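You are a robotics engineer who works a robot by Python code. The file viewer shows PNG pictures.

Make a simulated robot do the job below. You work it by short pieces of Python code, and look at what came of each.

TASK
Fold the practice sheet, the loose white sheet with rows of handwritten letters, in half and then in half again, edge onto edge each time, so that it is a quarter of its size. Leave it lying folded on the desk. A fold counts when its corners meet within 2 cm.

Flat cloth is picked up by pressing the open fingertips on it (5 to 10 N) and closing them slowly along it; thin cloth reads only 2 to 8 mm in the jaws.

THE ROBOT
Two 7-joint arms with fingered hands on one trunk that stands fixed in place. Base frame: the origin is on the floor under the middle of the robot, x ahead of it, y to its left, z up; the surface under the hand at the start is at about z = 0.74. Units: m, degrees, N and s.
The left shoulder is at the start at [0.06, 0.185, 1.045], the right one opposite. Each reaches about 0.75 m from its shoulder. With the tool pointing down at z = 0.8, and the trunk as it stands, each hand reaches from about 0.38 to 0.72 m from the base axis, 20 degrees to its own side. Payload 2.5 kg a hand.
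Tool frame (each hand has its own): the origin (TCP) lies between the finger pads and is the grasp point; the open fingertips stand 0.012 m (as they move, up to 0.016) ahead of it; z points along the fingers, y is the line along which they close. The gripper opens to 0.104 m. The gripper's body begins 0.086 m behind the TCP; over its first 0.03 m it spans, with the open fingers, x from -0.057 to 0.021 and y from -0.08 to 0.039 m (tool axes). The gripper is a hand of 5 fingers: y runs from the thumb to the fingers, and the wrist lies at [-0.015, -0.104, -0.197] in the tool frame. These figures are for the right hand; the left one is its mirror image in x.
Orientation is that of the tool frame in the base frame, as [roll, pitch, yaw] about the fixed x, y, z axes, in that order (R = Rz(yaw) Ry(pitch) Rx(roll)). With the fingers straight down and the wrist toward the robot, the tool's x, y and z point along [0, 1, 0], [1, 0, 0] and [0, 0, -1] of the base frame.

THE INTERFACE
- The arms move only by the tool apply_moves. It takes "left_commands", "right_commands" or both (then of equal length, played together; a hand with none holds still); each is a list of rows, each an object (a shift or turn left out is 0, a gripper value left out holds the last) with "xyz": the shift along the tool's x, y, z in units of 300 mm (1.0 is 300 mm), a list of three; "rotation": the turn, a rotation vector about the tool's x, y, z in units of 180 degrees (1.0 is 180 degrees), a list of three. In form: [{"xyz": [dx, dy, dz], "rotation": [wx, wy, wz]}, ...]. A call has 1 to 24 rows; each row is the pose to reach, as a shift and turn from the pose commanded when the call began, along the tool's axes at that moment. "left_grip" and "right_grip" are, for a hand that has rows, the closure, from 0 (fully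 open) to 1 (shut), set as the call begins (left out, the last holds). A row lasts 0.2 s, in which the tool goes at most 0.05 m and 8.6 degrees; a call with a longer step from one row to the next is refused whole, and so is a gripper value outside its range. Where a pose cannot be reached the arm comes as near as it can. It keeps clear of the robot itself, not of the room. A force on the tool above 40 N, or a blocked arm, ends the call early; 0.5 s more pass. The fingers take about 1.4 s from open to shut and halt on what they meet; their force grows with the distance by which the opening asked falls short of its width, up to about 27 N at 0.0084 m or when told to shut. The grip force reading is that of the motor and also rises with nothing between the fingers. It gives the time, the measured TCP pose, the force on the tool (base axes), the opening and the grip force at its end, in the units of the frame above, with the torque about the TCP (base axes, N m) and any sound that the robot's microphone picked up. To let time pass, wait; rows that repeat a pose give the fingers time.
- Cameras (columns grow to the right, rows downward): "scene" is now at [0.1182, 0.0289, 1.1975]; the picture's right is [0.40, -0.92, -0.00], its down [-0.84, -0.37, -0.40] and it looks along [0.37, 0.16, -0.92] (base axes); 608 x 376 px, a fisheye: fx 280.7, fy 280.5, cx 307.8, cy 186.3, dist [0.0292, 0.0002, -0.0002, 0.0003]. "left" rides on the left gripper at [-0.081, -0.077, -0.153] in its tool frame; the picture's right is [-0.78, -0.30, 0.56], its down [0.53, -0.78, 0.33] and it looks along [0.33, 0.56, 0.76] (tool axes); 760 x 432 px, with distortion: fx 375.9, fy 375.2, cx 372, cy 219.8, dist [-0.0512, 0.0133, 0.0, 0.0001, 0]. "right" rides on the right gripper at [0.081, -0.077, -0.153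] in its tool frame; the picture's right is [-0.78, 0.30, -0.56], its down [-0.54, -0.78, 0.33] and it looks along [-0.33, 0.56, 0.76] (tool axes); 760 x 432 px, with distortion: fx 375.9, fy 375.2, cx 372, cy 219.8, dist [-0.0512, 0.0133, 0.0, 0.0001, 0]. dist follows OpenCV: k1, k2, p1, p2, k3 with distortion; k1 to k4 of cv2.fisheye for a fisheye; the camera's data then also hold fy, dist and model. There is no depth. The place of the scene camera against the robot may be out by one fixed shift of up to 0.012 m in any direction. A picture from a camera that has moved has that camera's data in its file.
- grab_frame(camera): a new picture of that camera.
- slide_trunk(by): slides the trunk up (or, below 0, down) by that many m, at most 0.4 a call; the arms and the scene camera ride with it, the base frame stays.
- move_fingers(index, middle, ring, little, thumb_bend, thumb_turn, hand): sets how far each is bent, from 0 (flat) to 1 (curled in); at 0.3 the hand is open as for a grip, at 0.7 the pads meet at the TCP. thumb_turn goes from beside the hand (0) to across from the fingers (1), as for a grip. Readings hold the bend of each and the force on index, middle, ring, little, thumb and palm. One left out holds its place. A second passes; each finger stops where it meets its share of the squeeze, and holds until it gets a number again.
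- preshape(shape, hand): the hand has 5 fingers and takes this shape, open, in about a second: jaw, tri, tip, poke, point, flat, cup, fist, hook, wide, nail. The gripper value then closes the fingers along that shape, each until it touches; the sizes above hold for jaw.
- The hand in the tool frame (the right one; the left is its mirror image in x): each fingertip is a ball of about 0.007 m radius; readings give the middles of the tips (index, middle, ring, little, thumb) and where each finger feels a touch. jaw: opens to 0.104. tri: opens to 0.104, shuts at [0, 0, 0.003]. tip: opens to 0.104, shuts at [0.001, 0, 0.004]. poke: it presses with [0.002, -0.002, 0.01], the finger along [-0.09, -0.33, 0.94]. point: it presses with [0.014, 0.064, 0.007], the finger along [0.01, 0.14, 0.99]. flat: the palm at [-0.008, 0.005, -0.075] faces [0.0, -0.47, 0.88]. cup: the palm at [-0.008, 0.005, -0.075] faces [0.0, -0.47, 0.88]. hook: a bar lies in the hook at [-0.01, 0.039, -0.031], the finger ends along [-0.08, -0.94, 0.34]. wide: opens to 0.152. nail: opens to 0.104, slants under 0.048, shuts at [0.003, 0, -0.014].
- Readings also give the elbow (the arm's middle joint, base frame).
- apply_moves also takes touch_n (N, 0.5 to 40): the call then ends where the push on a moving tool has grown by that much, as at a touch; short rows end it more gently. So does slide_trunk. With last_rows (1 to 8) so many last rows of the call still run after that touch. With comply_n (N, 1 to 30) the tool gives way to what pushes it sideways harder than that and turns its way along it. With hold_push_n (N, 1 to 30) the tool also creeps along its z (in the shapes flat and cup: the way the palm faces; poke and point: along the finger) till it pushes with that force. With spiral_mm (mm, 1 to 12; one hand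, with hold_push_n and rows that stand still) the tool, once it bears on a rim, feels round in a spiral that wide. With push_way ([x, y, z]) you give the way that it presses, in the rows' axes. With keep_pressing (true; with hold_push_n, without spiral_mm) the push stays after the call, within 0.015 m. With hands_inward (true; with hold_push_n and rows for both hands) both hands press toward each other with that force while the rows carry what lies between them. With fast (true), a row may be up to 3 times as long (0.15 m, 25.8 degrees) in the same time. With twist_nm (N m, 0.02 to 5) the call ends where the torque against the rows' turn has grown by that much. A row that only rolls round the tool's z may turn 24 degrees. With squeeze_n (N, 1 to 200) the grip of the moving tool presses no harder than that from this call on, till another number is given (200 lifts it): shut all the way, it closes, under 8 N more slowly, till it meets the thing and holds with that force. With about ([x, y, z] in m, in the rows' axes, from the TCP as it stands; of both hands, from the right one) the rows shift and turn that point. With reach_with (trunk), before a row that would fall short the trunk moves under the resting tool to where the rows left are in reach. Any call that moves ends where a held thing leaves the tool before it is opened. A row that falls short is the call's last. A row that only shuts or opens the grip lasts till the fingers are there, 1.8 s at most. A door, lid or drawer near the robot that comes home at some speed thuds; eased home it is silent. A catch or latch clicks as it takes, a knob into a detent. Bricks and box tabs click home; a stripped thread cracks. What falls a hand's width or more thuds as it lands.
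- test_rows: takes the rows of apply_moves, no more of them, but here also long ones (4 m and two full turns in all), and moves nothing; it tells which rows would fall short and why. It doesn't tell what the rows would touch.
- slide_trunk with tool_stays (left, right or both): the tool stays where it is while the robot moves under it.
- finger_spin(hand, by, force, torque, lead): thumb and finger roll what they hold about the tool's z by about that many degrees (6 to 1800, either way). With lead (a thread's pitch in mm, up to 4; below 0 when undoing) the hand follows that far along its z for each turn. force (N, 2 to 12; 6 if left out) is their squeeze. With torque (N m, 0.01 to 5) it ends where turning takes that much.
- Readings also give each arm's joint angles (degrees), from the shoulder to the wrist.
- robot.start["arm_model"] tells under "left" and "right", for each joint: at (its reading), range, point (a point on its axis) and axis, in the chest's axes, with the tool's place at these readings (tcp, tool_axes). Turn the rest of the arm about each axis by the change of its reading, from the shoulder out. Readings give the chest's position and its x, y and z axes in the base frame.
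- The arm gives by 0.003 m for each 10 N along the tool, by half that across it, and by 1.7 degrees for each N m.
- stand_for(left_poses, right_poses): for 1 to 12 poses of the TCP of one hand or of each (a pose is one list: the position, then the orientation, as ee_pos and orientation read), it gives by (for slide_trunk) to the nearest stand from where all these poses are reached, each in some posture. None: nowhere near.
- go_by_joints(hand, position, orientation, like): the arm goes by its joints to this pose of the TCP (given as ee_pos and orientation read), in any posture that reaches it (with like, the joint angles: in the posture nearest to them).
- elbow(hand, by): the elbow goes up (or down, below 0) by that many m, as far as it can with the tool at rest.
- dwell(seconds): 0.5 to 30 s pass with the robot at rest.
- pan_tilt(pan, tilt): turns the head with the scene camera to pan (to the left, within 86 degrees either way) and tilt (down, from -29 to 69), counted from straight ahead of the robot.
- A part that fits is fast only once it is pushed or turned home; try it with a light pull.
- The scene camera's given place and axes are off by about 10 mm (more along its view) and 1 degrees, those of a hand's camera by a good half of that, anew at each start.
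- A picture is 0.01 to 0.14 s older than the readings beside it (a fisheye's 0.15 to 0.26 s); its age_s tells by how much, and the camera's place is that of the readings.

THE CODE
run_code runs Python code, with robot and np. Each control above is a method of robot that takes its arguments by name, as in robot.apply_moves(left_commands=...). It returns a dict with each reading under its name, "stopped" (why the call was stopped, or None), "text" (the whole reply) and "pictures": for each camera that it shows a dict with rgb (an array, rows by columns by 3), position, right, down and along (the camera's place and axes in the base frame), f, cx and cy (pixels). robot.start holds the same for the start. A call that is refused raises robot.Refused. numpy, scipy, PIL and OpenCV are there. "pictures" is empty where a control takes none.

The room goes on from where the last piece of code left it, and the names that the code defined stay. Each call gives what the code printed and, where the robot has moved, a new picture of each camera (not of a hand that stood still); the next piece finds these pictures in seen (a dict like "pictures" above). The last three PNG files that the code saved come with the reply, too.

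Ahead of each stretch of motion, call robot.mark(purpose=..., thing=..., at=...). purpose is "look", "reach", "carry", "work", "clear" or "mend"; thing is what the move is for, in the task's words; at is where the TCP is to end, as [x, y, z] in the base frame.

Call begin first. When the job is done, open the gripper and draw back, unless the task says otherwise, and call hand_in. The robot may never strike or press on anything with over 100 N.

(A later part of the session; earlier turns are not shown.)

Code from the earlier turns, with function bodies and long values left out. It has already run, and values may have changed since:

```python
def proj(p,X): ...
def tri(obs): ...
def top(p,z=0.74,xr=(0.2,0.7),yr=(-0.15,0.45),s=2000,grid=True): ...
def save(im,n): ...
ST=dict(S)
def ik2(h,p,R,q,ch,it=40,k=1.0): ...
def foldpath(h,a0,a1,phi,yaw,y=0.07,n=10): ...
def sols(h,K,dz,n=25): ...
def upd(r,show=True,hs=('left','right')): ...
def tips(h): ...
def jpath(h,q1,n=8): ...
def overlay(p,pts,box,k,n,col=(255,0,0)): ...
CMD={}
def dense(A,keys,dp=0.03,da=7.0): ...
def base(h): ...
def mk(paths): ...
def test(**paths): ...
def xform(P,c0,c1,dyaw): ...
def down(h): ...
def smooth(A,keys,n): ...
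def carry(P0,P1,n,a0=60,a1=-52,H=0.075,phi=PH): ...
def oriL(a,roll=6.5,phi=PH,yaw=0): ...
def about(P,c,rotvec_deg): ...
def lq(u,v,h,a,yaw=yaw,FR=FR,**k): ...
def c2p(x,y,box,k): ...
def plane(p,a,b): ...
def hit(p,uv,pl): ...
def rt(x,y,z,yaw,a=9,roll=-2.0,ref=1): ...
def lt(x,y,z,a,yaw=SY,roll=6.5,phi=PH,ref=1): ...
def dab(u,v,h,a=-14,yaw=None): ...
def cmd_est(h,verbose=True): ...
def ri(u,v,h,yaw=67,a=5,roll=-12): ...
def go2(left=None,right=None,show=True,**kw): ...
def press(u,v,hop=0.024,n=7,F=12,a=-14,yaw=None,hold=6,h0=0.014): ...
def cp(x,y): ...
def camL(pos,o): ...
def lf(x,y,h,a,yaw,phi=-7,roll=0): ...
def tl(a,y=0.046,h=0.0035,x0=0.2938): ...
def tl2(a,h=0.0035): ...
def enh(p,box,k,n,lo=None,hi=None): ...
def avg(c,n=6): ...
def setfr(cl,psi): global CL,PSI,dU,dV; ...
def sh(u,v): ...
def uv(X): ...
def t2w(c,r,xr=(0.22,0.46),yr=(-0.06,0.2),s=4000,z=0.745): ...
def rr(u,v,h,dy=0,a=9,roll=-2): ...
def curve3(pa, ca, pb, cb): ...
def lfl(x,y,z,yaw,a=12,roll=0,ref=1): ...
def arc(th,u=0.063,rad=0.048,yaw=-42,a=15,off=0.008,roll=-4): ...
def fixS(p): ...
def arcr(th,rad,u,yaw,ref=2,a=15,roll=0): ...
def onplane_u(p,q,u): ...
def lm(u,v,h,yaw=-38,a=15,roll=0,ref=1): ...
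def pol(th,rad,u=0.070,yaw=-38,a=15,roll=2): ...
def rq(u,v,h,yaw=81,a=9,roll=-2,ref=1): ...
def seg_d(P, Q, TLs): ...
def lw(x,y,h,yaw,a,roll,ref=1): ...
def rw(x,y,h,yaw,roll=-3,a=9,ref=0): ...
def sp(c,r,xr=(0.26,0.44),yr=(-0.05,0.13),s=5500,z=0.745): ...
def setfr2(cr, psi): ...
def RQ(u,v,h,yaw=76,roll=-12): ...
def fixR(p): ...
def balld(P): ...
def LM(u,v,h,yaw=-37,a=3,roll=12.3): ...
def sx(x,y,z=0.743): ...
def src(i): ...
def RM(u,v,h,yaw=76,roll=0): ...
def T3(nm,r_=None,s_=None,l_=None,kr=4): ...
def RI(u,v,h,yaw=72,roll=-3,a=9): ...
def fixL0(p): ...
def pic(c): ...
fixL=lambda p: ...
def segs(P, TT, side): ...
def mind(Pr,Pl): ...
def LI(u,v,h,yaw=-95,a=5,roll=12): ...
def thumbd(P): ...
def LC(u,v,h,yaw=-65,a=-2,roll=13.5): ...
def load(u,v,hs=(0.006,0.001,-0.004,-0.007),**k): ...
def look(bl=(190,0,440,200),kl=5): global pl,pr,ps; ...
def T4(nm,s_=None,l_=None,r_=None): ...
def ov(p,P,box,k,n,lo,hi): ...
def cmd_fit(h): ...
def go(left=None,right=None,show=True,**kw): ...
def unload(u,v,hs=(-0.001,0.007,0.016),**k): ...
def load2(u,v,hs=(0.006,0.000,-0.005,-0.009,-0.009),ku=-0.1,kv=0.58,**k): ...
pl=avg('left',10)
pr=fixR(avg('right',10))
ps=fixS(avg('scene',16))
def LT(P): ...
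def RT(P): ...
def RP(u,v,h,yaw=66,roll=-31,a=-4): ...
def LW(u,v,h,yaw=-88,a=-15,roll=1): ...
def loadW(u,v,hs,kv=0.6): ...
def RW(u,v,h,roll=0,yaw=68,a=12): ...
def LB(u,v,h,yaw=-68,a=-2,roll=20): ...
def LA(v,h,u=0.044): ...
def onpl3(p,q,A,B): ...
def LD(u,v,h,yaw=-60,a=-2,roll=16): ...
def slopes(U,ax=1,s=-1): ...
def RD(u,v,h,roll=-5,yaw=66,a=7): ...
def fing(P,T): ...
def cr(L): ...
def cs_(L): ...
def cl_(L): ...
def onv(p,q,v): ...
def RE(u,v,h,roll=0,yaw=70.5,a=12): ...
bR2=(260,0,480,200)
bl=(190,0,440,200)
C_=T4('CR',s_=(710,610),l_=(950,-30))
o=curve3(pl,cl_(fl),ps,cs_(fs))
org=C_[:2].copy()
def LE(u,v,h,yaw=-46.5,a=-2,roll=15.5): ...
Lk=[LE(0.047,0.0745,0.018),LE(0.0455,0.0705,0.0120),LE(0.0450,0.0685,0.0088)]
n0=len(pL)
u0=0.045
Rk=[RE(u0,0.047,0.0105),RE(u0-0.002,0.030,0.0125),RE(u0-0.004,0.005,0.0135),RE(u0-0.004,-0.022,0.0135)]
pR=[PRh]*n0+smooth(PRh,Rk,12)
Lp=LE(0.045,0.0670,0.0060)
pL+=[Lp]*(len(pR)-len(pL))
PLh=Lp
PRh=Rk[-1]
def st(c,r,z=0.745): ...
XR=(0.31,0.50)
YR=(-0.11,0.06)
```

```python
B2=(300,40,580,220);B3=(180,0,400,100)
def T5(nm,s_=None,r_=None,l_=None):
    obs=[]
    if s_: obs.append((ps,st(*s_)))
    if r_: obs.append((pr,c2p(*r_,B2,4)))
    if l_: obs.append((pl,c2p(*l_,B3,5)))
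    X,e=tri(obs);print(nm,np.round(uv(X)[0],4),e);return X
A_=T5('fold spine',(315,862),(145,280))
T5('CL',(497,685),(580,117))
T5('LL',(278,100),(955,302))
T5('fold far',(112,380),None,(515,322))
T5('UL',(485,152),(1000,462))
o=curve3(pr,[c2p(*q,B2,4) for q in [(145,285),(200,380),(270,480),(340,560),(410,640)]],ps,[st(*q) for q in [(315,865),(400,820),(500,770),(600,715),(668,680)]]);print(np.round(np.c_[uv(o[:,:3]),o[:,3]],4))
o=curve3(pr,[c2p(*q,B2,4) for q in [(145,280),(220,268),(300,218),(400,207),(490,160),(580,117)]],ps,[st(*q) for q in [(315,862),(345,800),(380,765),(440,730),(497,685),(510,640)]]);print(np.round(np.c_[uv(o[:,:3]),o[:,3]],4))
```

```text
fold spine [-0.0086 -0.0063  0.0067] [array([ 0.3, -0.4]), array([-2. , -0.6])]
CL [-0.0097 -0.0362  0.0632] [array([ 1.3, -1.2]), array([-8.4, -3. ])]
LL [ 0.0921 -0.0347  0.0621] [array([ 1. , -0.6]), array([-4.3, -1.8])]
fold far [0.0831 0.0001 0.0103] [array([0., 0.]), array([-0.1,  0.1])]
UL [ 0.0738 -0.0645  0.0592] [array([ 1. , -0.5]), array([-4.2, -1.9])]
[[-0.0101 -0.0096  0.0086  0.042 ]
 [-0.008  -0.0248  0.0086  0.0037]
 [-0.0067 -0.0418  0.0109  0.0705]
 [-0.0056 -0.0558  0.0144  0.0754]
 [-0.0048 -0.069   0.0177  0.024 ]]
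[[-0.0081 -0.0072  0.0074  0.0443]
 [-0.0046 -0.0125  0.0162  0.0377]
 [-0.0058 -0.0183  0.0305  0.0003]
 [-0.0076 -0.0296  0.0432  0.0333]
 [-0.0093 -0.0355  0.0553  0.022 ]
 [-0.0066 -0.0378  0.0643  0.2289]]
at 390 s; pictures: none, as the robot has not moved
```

```python
XR=(0.29,0.46);YR=(-0.03,0.14)
def look(bl=(190,0,440,200),kl=5):
    global pr,pl,ps
    print('R',np.round(uv(tips('right'))[:2],4).tolist(),ST['right_wrist_force']);print('L',np.round(uv(tips('left'))[:3],4).tolist(),ST['left_wrist_force'])
    pr=fixR(avg('right',4));pl=avg('left',4);ps=fixS(avg('scene',12))
    enh(pr,bR2,5,'r.png',20,255);save(top(ps,0.745,XR,YR,5500),'s.png');enh(pl,bl,kl,'l.png',20,255)
Rk=[RE(0.0415,-0.015,0.0165),RE(0.044,0.020,0.0175),RE(0.046,0.044,0.0140),RE(0.046,0.0475,0.0050)]
Lk=[LE(0.044,0.070,0.014),LE(0.028,0.080,0.024),LE(0.006,0.079,0.024),LE(0.0015,0.074,0.021)]
pR=smooth(CMD['right'],Rk,9);pL=smooth(CMD['left'],Lk,6);pL+=[pL[-1]]*(len(pR)-len(pL))
PRh=Rk[-1];PLh=Lk[-1]
print([(balld(k),thumbd(k)) for k in Lk])
robot.mark(purpose='mend',thing='practice sheet',at=list(PRh[0]))
r=go2(left=pL+[PLh],right=pR+[PRh])
look(bl)
```

```text
[(np.float64(0.075), np.float64(0.117)), (np.float64(0.073), np.float64(0.132)), (np.float64(0.076), np.float64(0.151)), (np.float64(0.08), np.float64(0.155))]
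stopped: None t 392.0 chest [0.0011, 0.0016, 1.1682]
left [0.2725, 0.162, 0.7436] [-178.1, -15.5, 43.6] F [-0.3, -0.5, 0.2] w 0.1654 g 0.1 ff [0.0, 0.0, 0.0, 0.2, 0.1, 0.0] q [-14.1, 58.3, -42.3, 130.8, 0.4, -46.8, 19.6]
right [0.3584, -0.012, 0.7075] [167.0, -1.1, 160.4] F [-0.8, -0.1, 2.7] w 0.1655 g 0.1 ff [0.0, 0.0, 0.0, 0.0, 0.2, 0.1] q [11.7, 28.7, -43.2, 91.1, -112.7, 42.7, 128.6]
R [[0.0467, 0.0483, 0.0082], [0.0703, 0.0436, 0.0075]] [-0.8, -0.1, 2.7]
L [[0.0025, 0.0723, 0.0222], [0.0268, 0.0745, 0.0205], [0.0429, 0.088, 0.0325]] [-0.3, -0.5, 0.2]
at 392 s; pictures: scene, right, left, r.png, s.png, l.png
```

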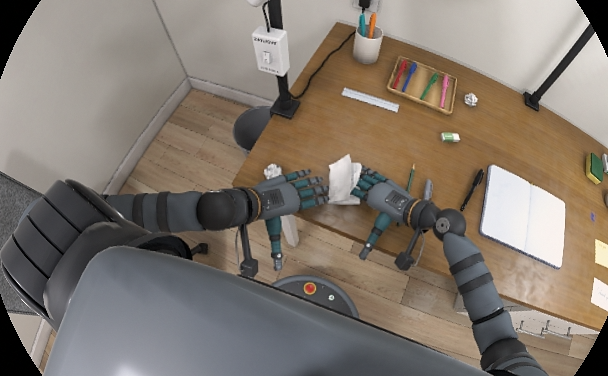

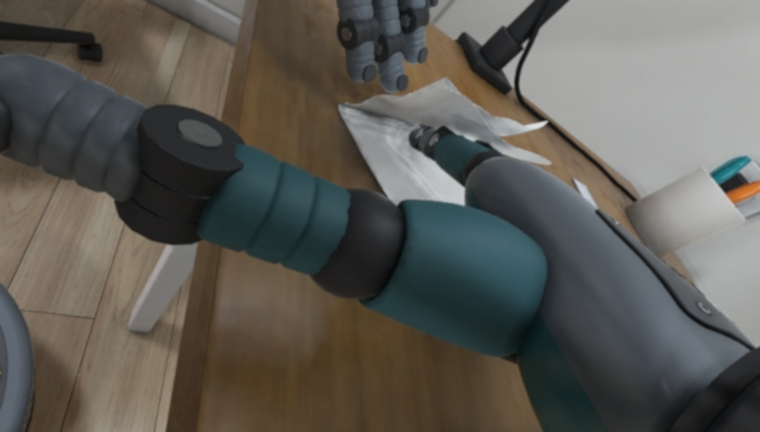

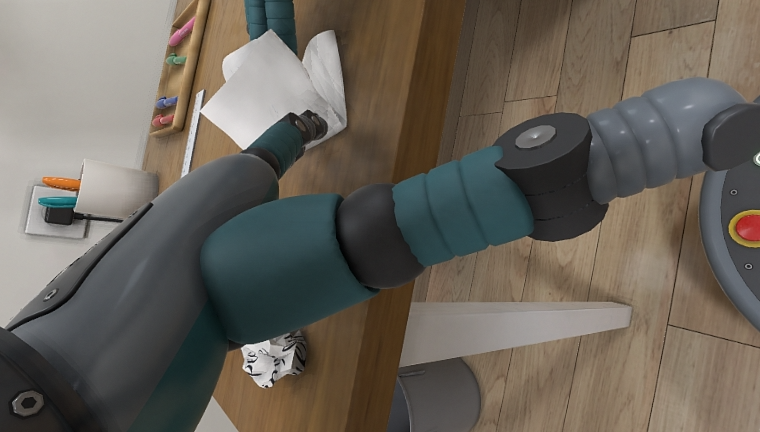

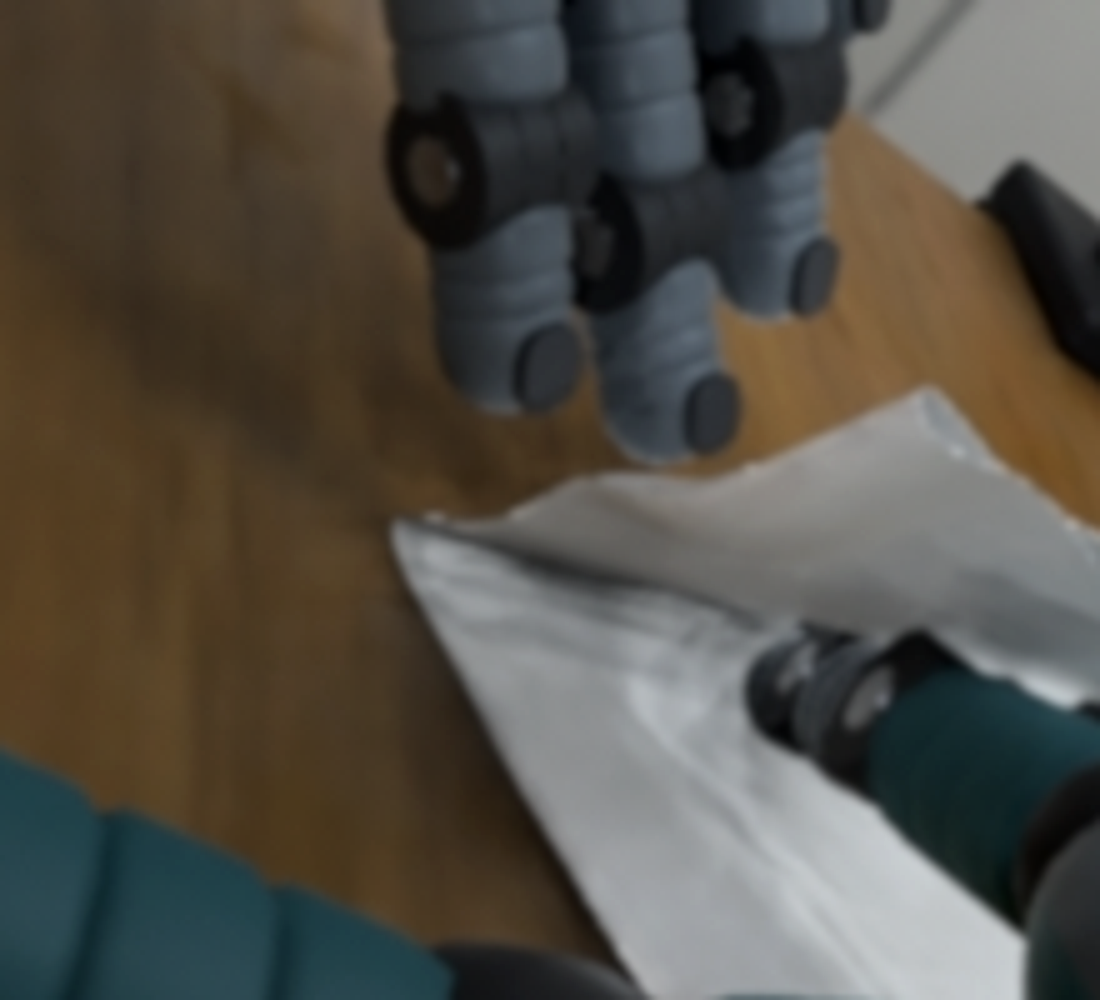

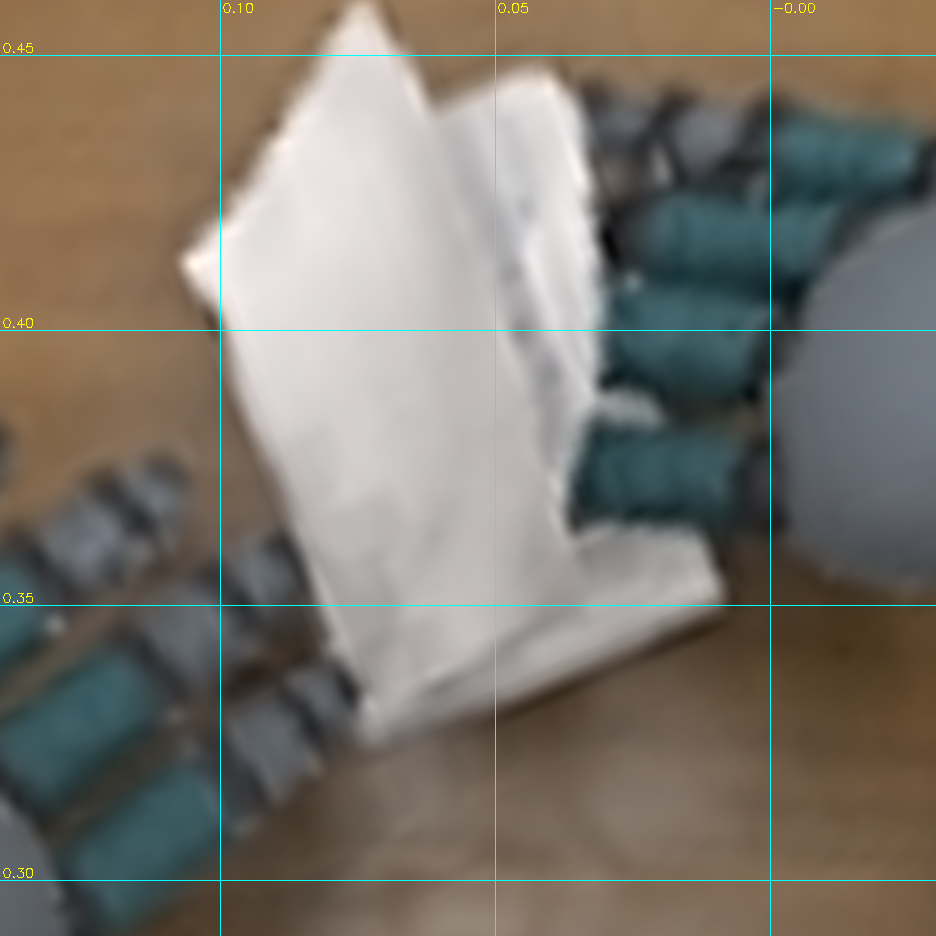

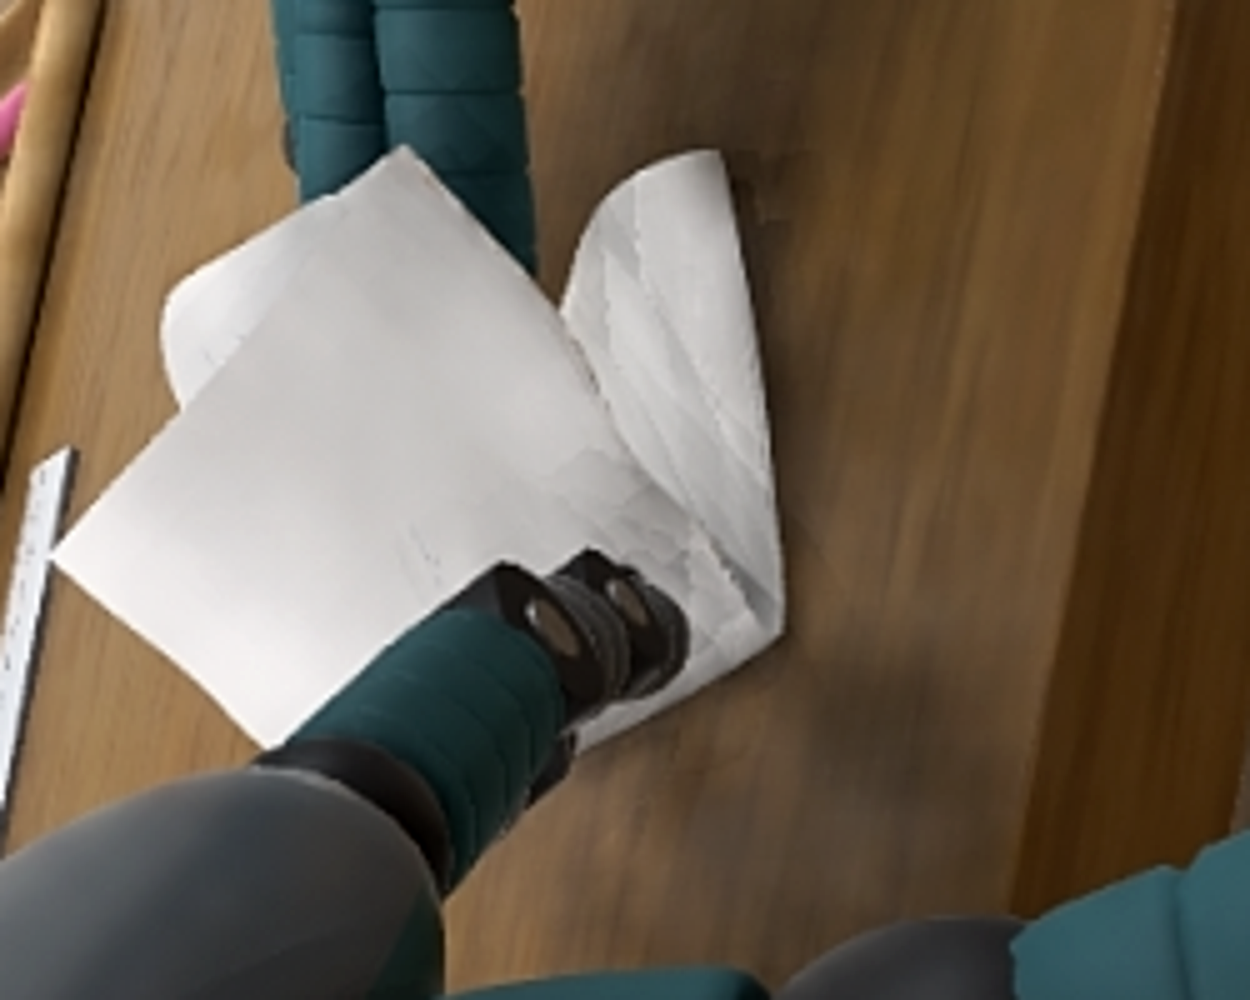

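```python
A_=T4('fold spine',s_=(372,742),l_=(783,632),r_=(393,523))
fl=[(783,632),(720,668),(650,710),(580,752)]
fs=[(372,742),(335,650),(300,550),(255,440),(225,340)]
o=curve3(pl,cl_(fl),ps,cs_(fs));print(np.round(np.c_[uv(o[:,:3]),o[:,3]],4))
ua,va,_=uv(A_)[0]
Lk=[LE(ua+0.0065,va+0.001,0.0150),LE(ua+0.0065,va-0.0035,0.0105),LE(ua+0.0065,va-0.0045,0.0055)]
pL=smooth(CMD['left'],Lk,6);PLh=Lk[-1];print(mind(PRh,PLh))
robot.mark(purpose='work',thing='practice sheet',at=list(PLh[0]))
r=go2(left=pL+[PLh],right=[PRh]*(len(pL)+1))
look(bl)
```

```text
fold spine [-0.0017  0.0652  0.0022] [array([0.2, 0.1]), array([0.4, 0.6]), array([ 0.5, -0.6])]
[[-0.0021  0.0655  0.003   1.0024]
 [ 0.0081  0.0662  0.0047  0.0427]
 [ 0.022   0.0665  0.0056  0.0197]
 [ 0.0373  0.0666  0.0064  0.0587]]
(0.0197, 0, 1)
stopped: None t 393.5 chest [0.0019, 0.0003, 1.1674]
left [0.2795, 0.1506, 0.7304] [-178.8, -15.5, 43.7] F [-3.2, 2.7, 4.0] w 0.166 g 0.1 ff [0.1, 0.0, 0.0, 0.0, 0.0, 0.0] q [-12.1, 53.8, -44.0, 126.7, -0.4, -46.0, 17.9]
right [0.3584, -0.0124, 0.7074] [167.0, -1.1, 160.3] F [1.9, -1.4, 2.8] w 0.166 g 0.1 ff [0.0, 0.0, 0.2, 0.1, 0.0, 0.0] q [11.7, 28.7, -43.1, 91.0, -112.6, 42.6, 128.6]
R [[0.0473, 0.0468, 0.008], [0.0715, 0.0432, 0.0085]] [1.9, -1.4, 2.8]
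L [[0.0052, 0.0582, 0.0105], [0.0306, 0.0606, 0.009], [0.0454, 0.0751, 0.0204]] [-3.2, 2.7, 4.0]
at 394 s; pictures: scene, left, r.png, s.png, l.png
```

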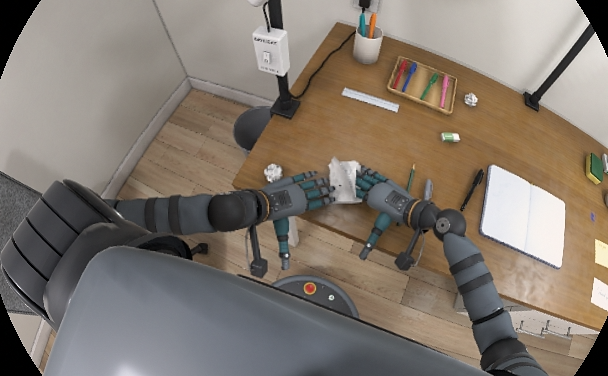

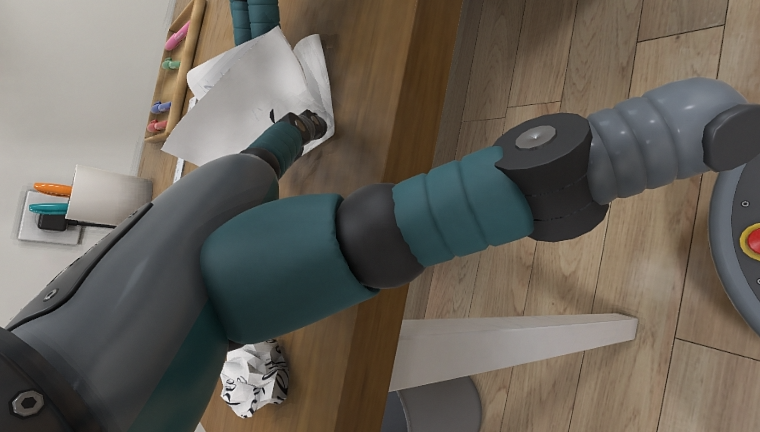

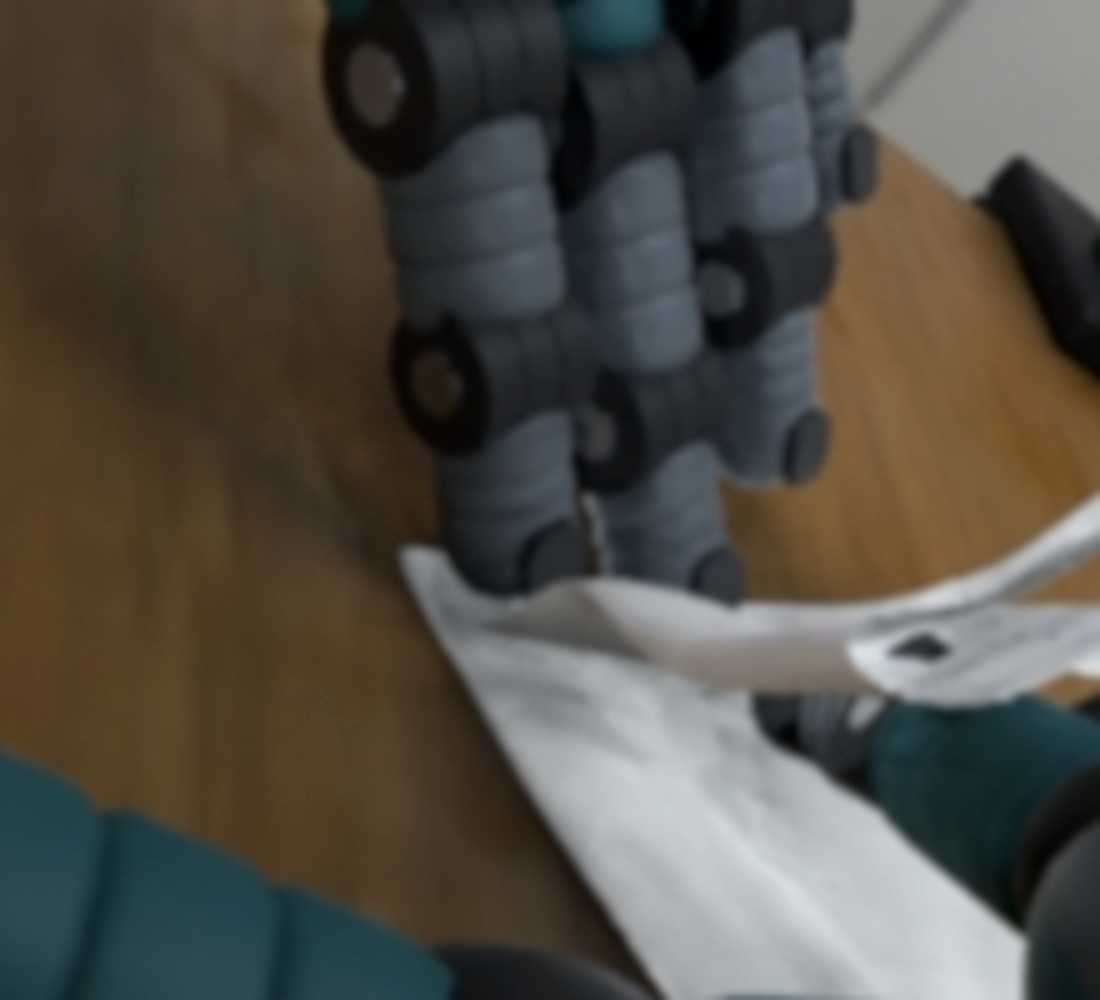

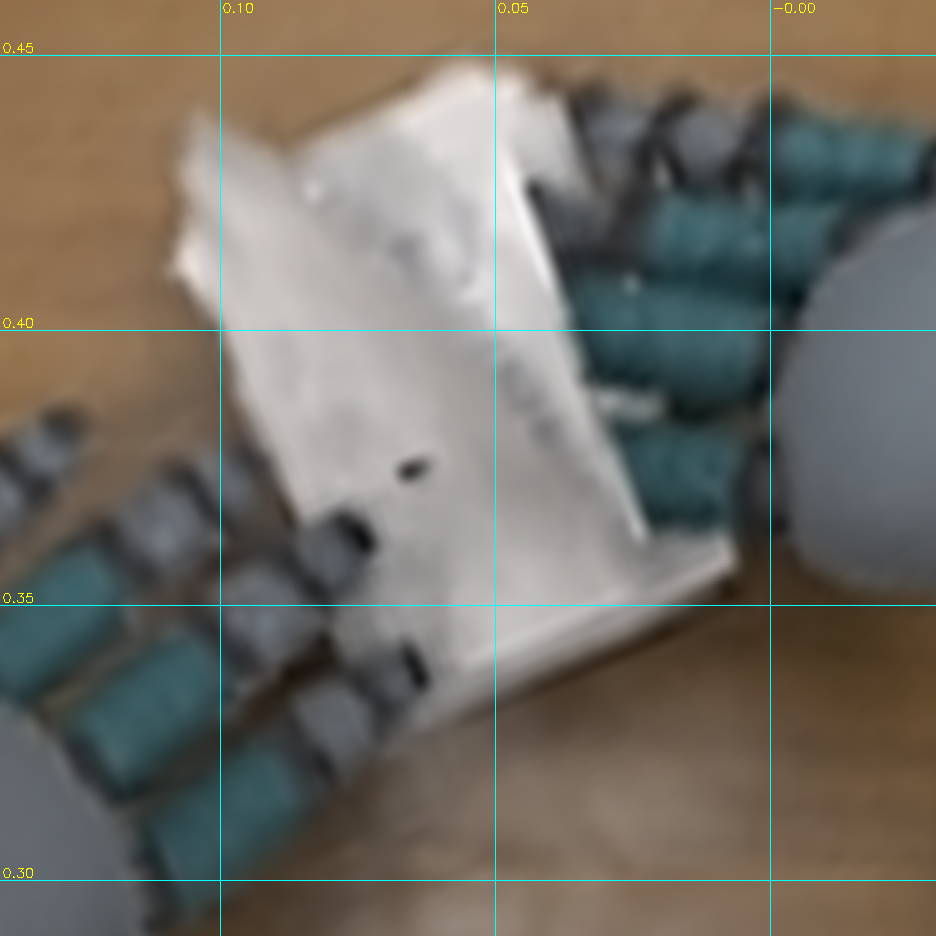

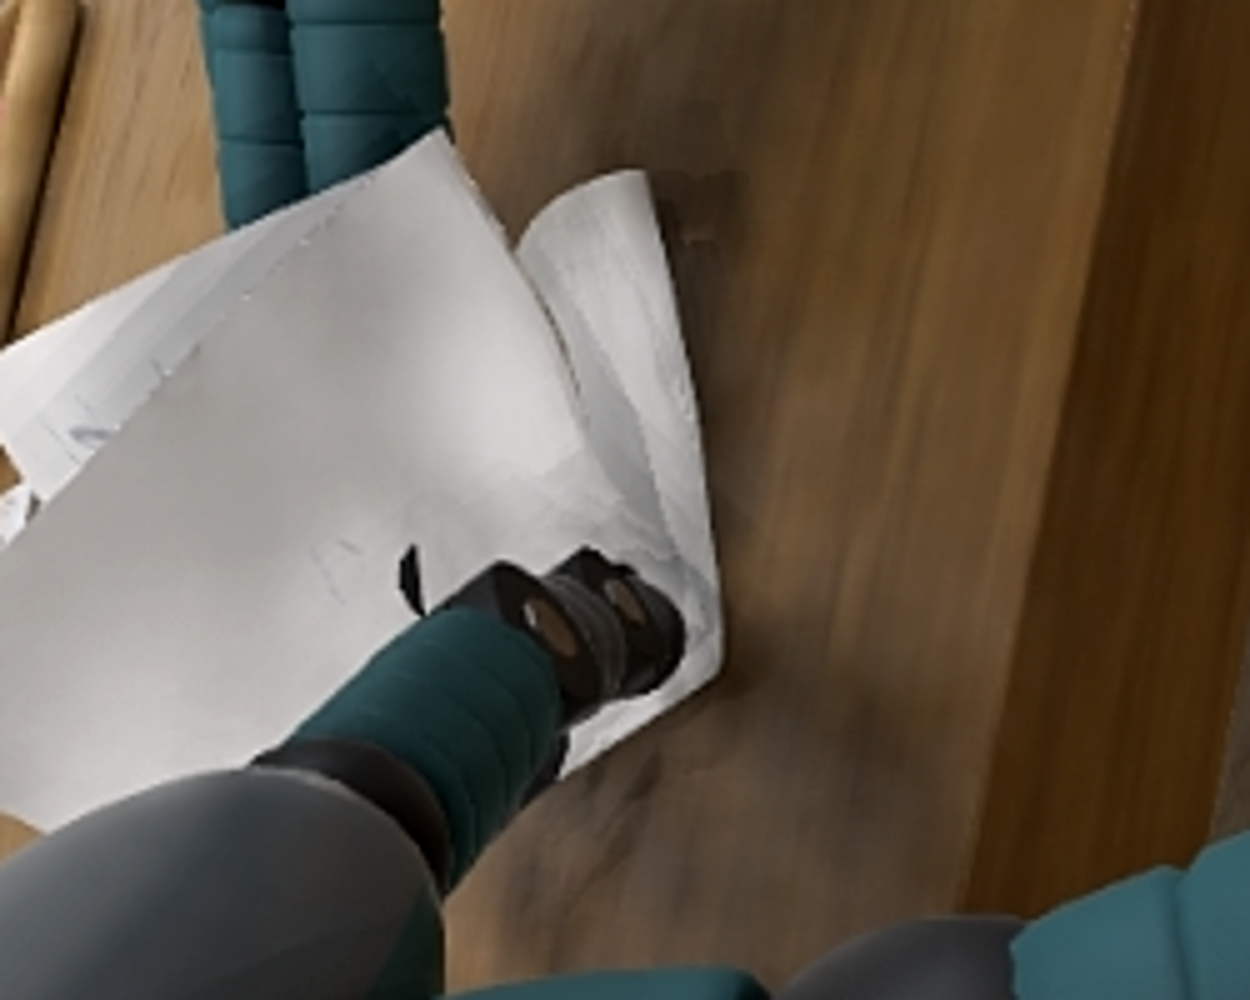

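```python
Rk=[RE(0.049,0.043,0.0100),RE(0.051,0.028,0.0125),RE(0.051,0.002,0.0140),RE(0.051,-0.028,0.0140)]
pR=smooth(CMD['right'],Rk,12);PRh=Rk[-1]
robot.mark(purpose='clear',thing='practice sheet',at=list(PRh[0]))
r=go2(left=[PLh]*(len(pR)+1),right=pR+[PRh])
look(bl)
```

```text
stopped: stopped in row 13 (right hand): the held thing left the tool; the commanded pose is now the measured one t 396.4 chest [0.0028, 0.0014, 1.1681]
left [0.2808, 0.1504, 0.7293] [-178.6, -15.5, 43.7] F [0.8, 1.0, 1.4] w 0.1663 g 0.1 ff [0.0, 0.0, 0.0, 0.1, 0.0, 0.1] q [-12.1, 53.7, -44.0, 126.7, -0.4, -46.3, 17.8]
right [0.3864, -0.0777, 0.7142] [167.5, -1.1, 160.3] F [0.2, -0.5, 0.3] w 0.1649 g 0.1 ff [0.0, 0.1, 0.0, 0.0, 0.0, 0.0] q [14.2, 34.8, -38.1, 86.3, -98.7, 47.4, 116.7]
stopped: None t 398.9 chest [0.0028, 0.0013, 1.1681]
left [0.2807, 0.1502, 0.7289] [-178.8, -15.1, 43.9] F [-0.2, 0.2, 1.2] w 0.1664 g 0.1 ff [0.0, 0.0, 0.0, 0.0, 0.0, 0.0] q [-12.2, 53.9, -43.9, 126.5, 0.0, -45.6, 18.0]
right [0.389, -0.0815, 0.7151] [167.2, -0.8, 160.5] F [0.0, -0.2, 1.0] w 0.1649 g 0.0 ff [0.1, 0.0, 0.1, 0.0, 0.1, 0.0] q [14.2, 35.0, -37.6, 86.0, -97.7, 47.4, 115.6]
R [[0.0509, -0.0285, 0.0142], [0.0763, -0.032, 0.0148]] [0.0, -0.2, 1.0]
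L [[0.0066, 0.0575, 0.0091], [0.031, 0.0598, 0.0086], [0.0468, 0.0747, 0.0187]] [-0.2, 0.2, 1.2]
at 399 s; pictures: scene, right, r.png, s.png, l.png
```

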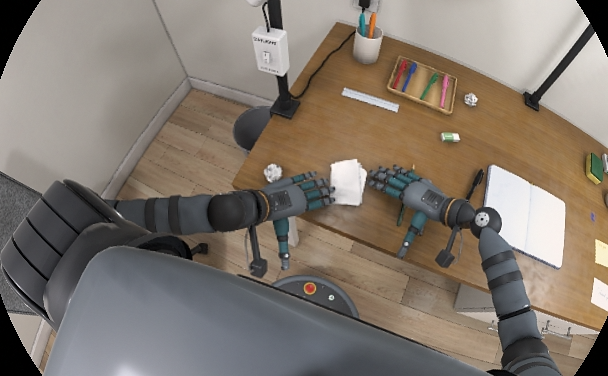

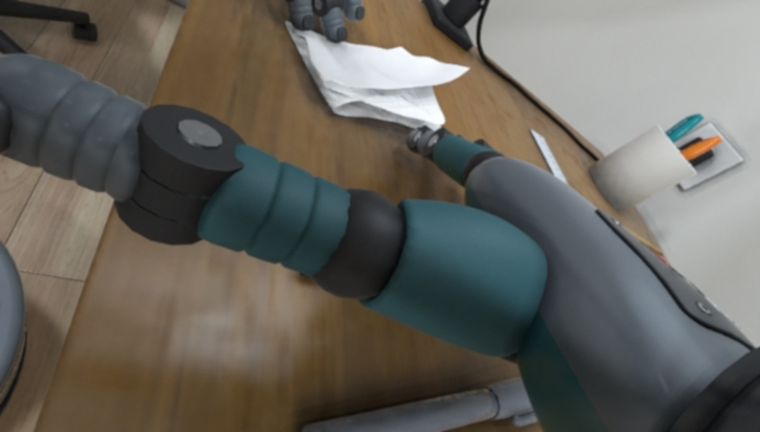

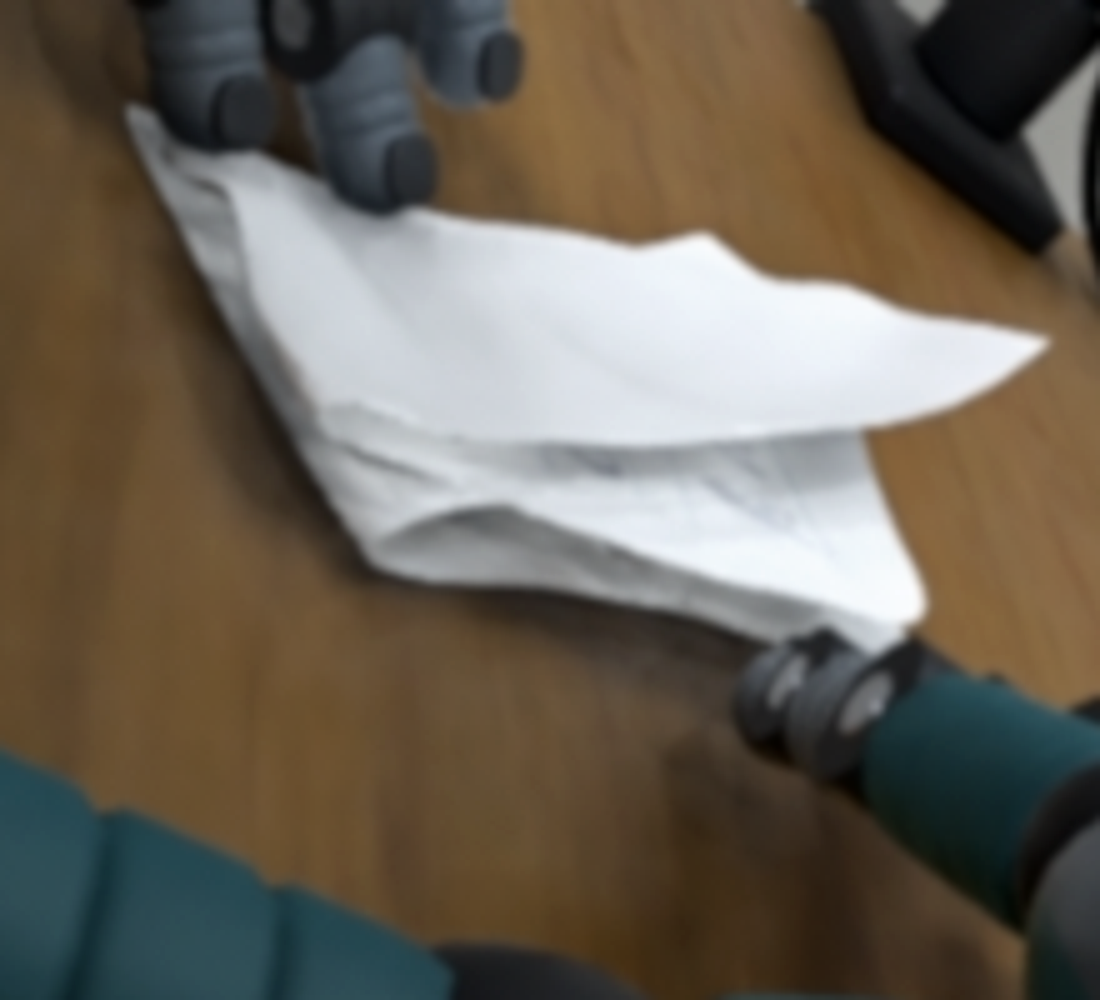

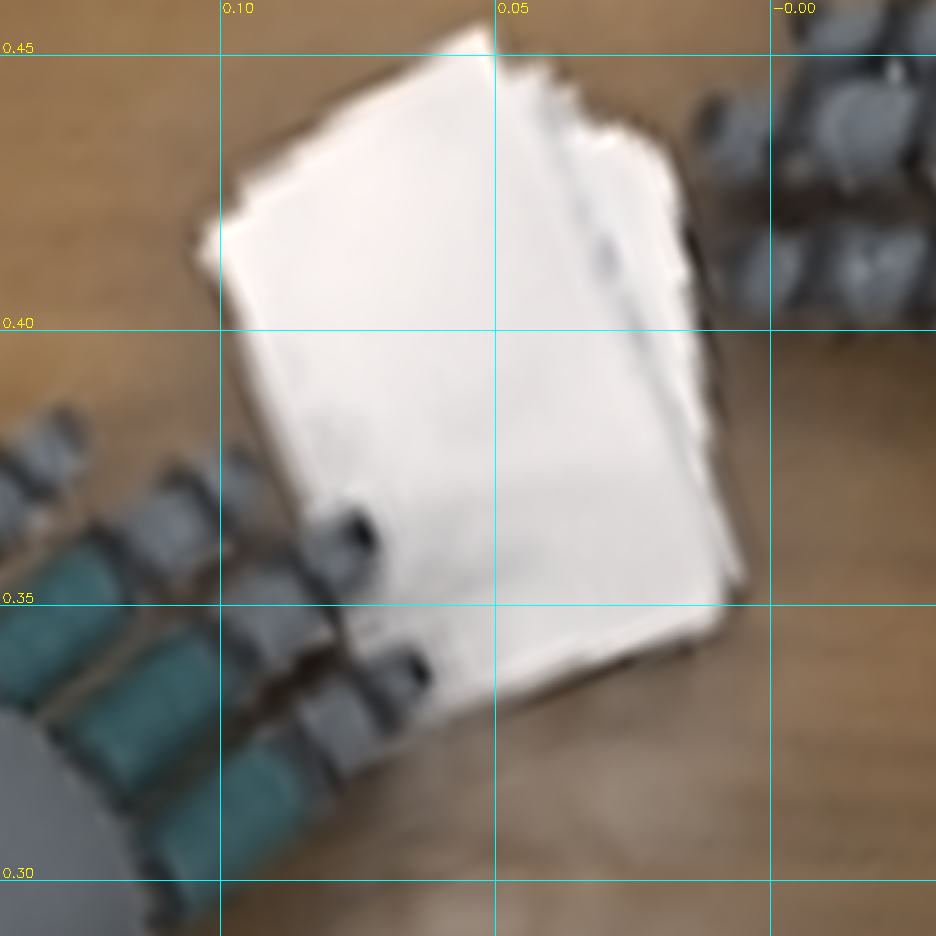

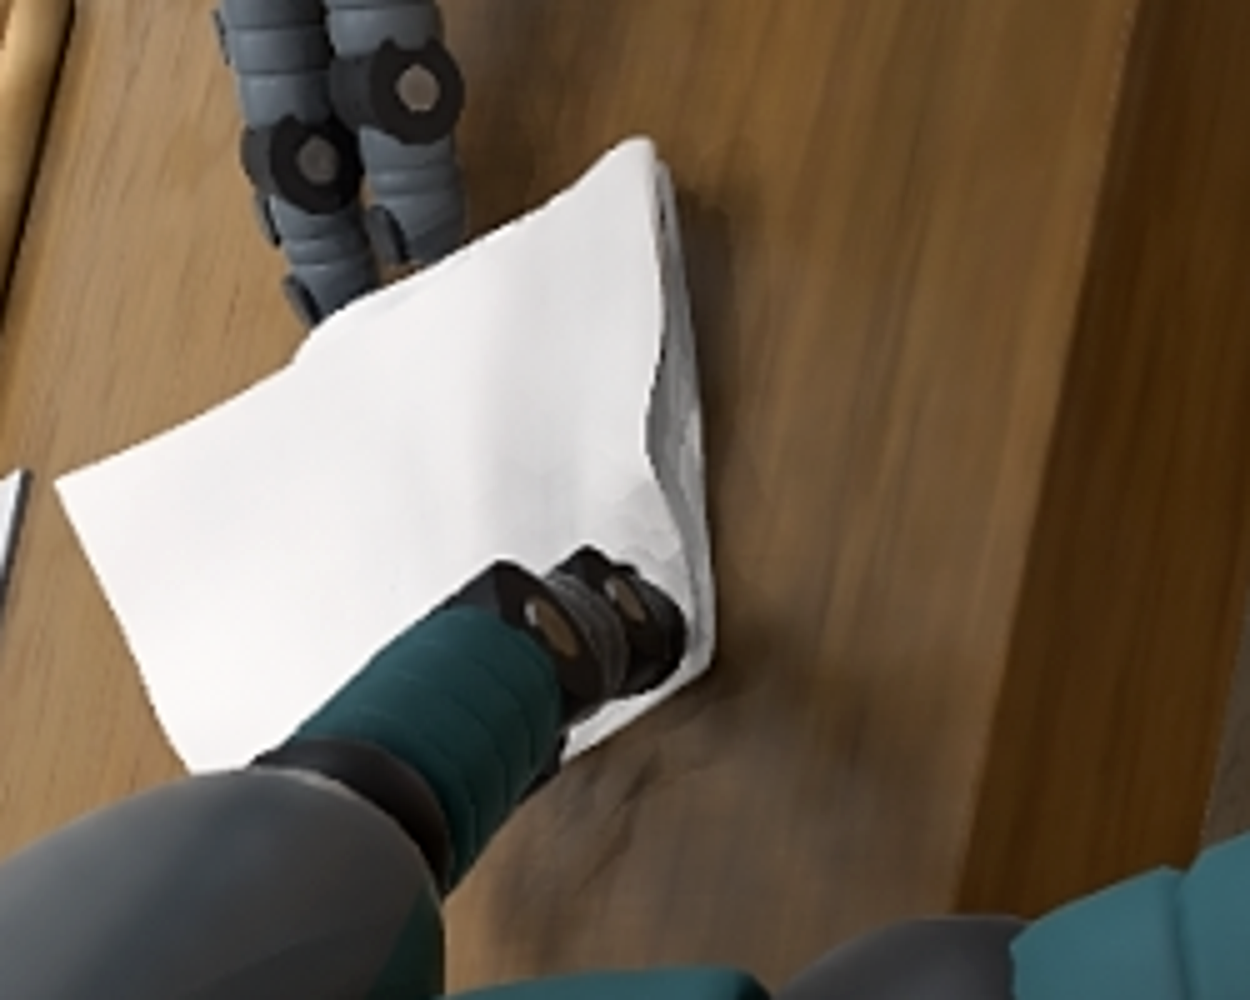

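```python
LLp=T4('LL',s_=(483,25),l_=(55,480),r_=(1050,342))
T4('CL',s_=(715,628),l_=(645,138),r_=(318,415))
T4('CR',s_=(745,585),l_=(668,165),r_=(372,568))
T4('fold spine',l_=(712,665),r_=(128,105))
T4('fold far',s_=(198,252),r_=(708,235))
T4('UL',s_=(660,150),r_=(925,610))
o=curve3(pr,cr([(430,210),(500,222),(570,235),(640,247),(708,235)]),ps,cs_([(300,510),(270,440),(245,370),(225,300),(198,252)]));print(np.round(np.c_[uv(o[:,:3]),o[:,3]],4))
o=curve3(pr,cr([(708,235),(765,278),(845,285),(920,315),(1050,342)]),ps,cs_([(198,252),(240,185),(320,125),(400,70),(483,25)]));print(np.round(np.c_[uv(o[:,:3]),o[:,3]],4))
o=curve3(pr,cr([(350,403),(450,435),(550,443),(650,445),(750,435),(860,428),(950,408),(1050,342)]),ps,cs_([(720,600),(700,500),(670,410),(635,320),(600,240),(560,150),(520,90),(483,25)]));print(np.round(np.c_[uv(o[:,:3]),o[:,3]],4))
```

```text
LL [0.0897 0.0085 0.0505] [array([ 0.7, -0.8]), array([ 0.7, -0.3]), array([-3.1, -1.5])]
CL [-0.0066 -0.0005  0.0155] [array([ 1. , -0.5]), array([2.1, 2.2]), array([-1.6, -3.5])]
CR [ 0.0029 -0.0098  0.0057] [array([ 1. , -0.7]), array([1.9, 1.5]), array([-2.2, -3.1])]
fold spine [-0.0011  0.062   0.0035] [array([-1.3,  0. ]), array([-1.1,  0.6])]
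fold far [0.0879 0.0642 0.0185] [array([ 0.9, -1.1]), array([-4.3, -1.4])]
UL [ 0.0729 -0.0178  0.0249] [array([ 0.8, -0.7]), array([-3.7, -1.3])]
[[ 0.0473  0.0642  0.0055  0.0524]
 [ 0.0591  0.0648  0.0076  0.0513]
 [ 0.071   0.0647  0.0101  0.0043]
 [ 0.084   0.0652  0.0125  0.0004]
 [ 0.0879  0.0642  0.0185 10.4971]]
[[0.0883 0.0604 0.0206 0.0587]
 [0.0925 0.0505 0.023  0.0479]
 [0.0913 0.0377 0.0327 0.0566]
 [0.0913 0.0249 0.0392 0.0254]
 [0.0895 0.0083 0.0503 7.2814]]
[[-0.0022 -0.0008  0.0165  0.044 ]
 [ 0.0098 -0.0025  0.0175  0.1287]
 [ 0.0221 -0.0027  0.0205  0.0543]
 [ 0.0355 -0.0021  0.024   0.0961]
 [ 0.0495 -0.0006  0.0286  0.0033]
 [ 0.0674  0.0017  0.0334  0.0476]
 [ 0.0849  0.0064  0.0381  0.0191]
 [ 0.0895  0.0083  0.0503  7.2814]]
at 399 s; pictures: none, as the robot has not moved
```

```python
Lk=[LE(0.006,0.061,0.014),LE(0.020,0.063,0.024),LE(0.046,0.062,0.027),LE(0.0575,0.0600,0.020)]
Lp=LE(0.058,0.0615,0.0040)
pL=smooth(CMD['left'],Lk,7)+dense(Lk[-1],[Lp],dp=0.004);PLh=Lp
print([(balld(k),thumbd(k)) for k in Lk+[Lp]])
PRv=RW(0.062,-0.036,0.044,-8,80,10)
pR=smooth(CMD['right'],[RE(0.055,-0.035,0.028,-4,75,11),PRv],6);pR+=[PRv]*(len(pL)-len(pR));PRh=PRv
robot.mark(purpose='work',thing='practice sheet',at=list(PLh[0]))
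r=go2(left=pL+[PLh],right=pR+[PRh])
bR2=(240,0,480,200)
look(bl)
```

```text
[(np.float64(0.086), np.float64(0.151)), (np.float64(0.087), np.float64(0.143)), (np.float64(0.09), np.float64(0.125)), (np.float64(0.088), np.float64(0.113)), (np.float64(0.076), np.float64(0.104))]
stopped: stopped in row 4 (left hand): the held thing left the tool; the commanded pose is now the measured one t 400.0 chest [0.0025, 0.0011, 1.1682]
left [0.2857, 0.1545, 0.7399] [-178.6, -15.1, 43.9] F [0.3, 0.1, 0.3] w 0.1663 g 0.0 ff [0.0, 0.1, 0.0, 0.1, 0.1, 0.1] q [-10.8, 55.7, -43.3, 128.6, 2.9, -47.2, 17.4]
right [0.3977, -0.0894, 0.7249] [167.8, 2.0, 163.2] F [-0.3, 0.0, 0.7] w 0.1649 g 0.1 ff [0.0, 0.0, 0.0, 0.0, 0.1, 0.1] q [16.3, 35.9, -37.8, 86.7, -97.8, 49.3, 113.7]
stopped: None t 402.3 chest [0.0027, 0.0013, 1.1682]
left [0.3313, 0.1704, 0.727] [-178.6, -15.8, 43.7] F [-1.1, 0.8, 3.7] w 0.1667 g 0.6 ff [0.0, 0.2, 0.0, 0.1, 0.0, 0.1] q [-2.1, 54.3, -44.1, 119.4, 12.1, -43.2, 11.3]
right [0.4203, -0.0917, 0.751] [169.5, 7.2, 169.7] F [0.0, -0.6, 0.6] w 0.1649 g 0.0 ff [0.1, 0.0, 0.1, 0.1, 0.1, 0.0] q [21.8, 36.3, -38.8, 87.2, -98.3, 53.9, 110.3]
R [[0.0613, -0.0386, 0.0449], [0.0867, -0.0379, 0.048]] [0.0, -0.6, 0.6]
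L [[0.0605, 0.0593, 0.0075], [0.0861, 0.062, 0.0064], [0.1008, 0.0762, 0.0168]] [-1.1, 0.8, 3.7]
at 402 s; pictures: scene, right, left, r.png, s.png, l.png
```

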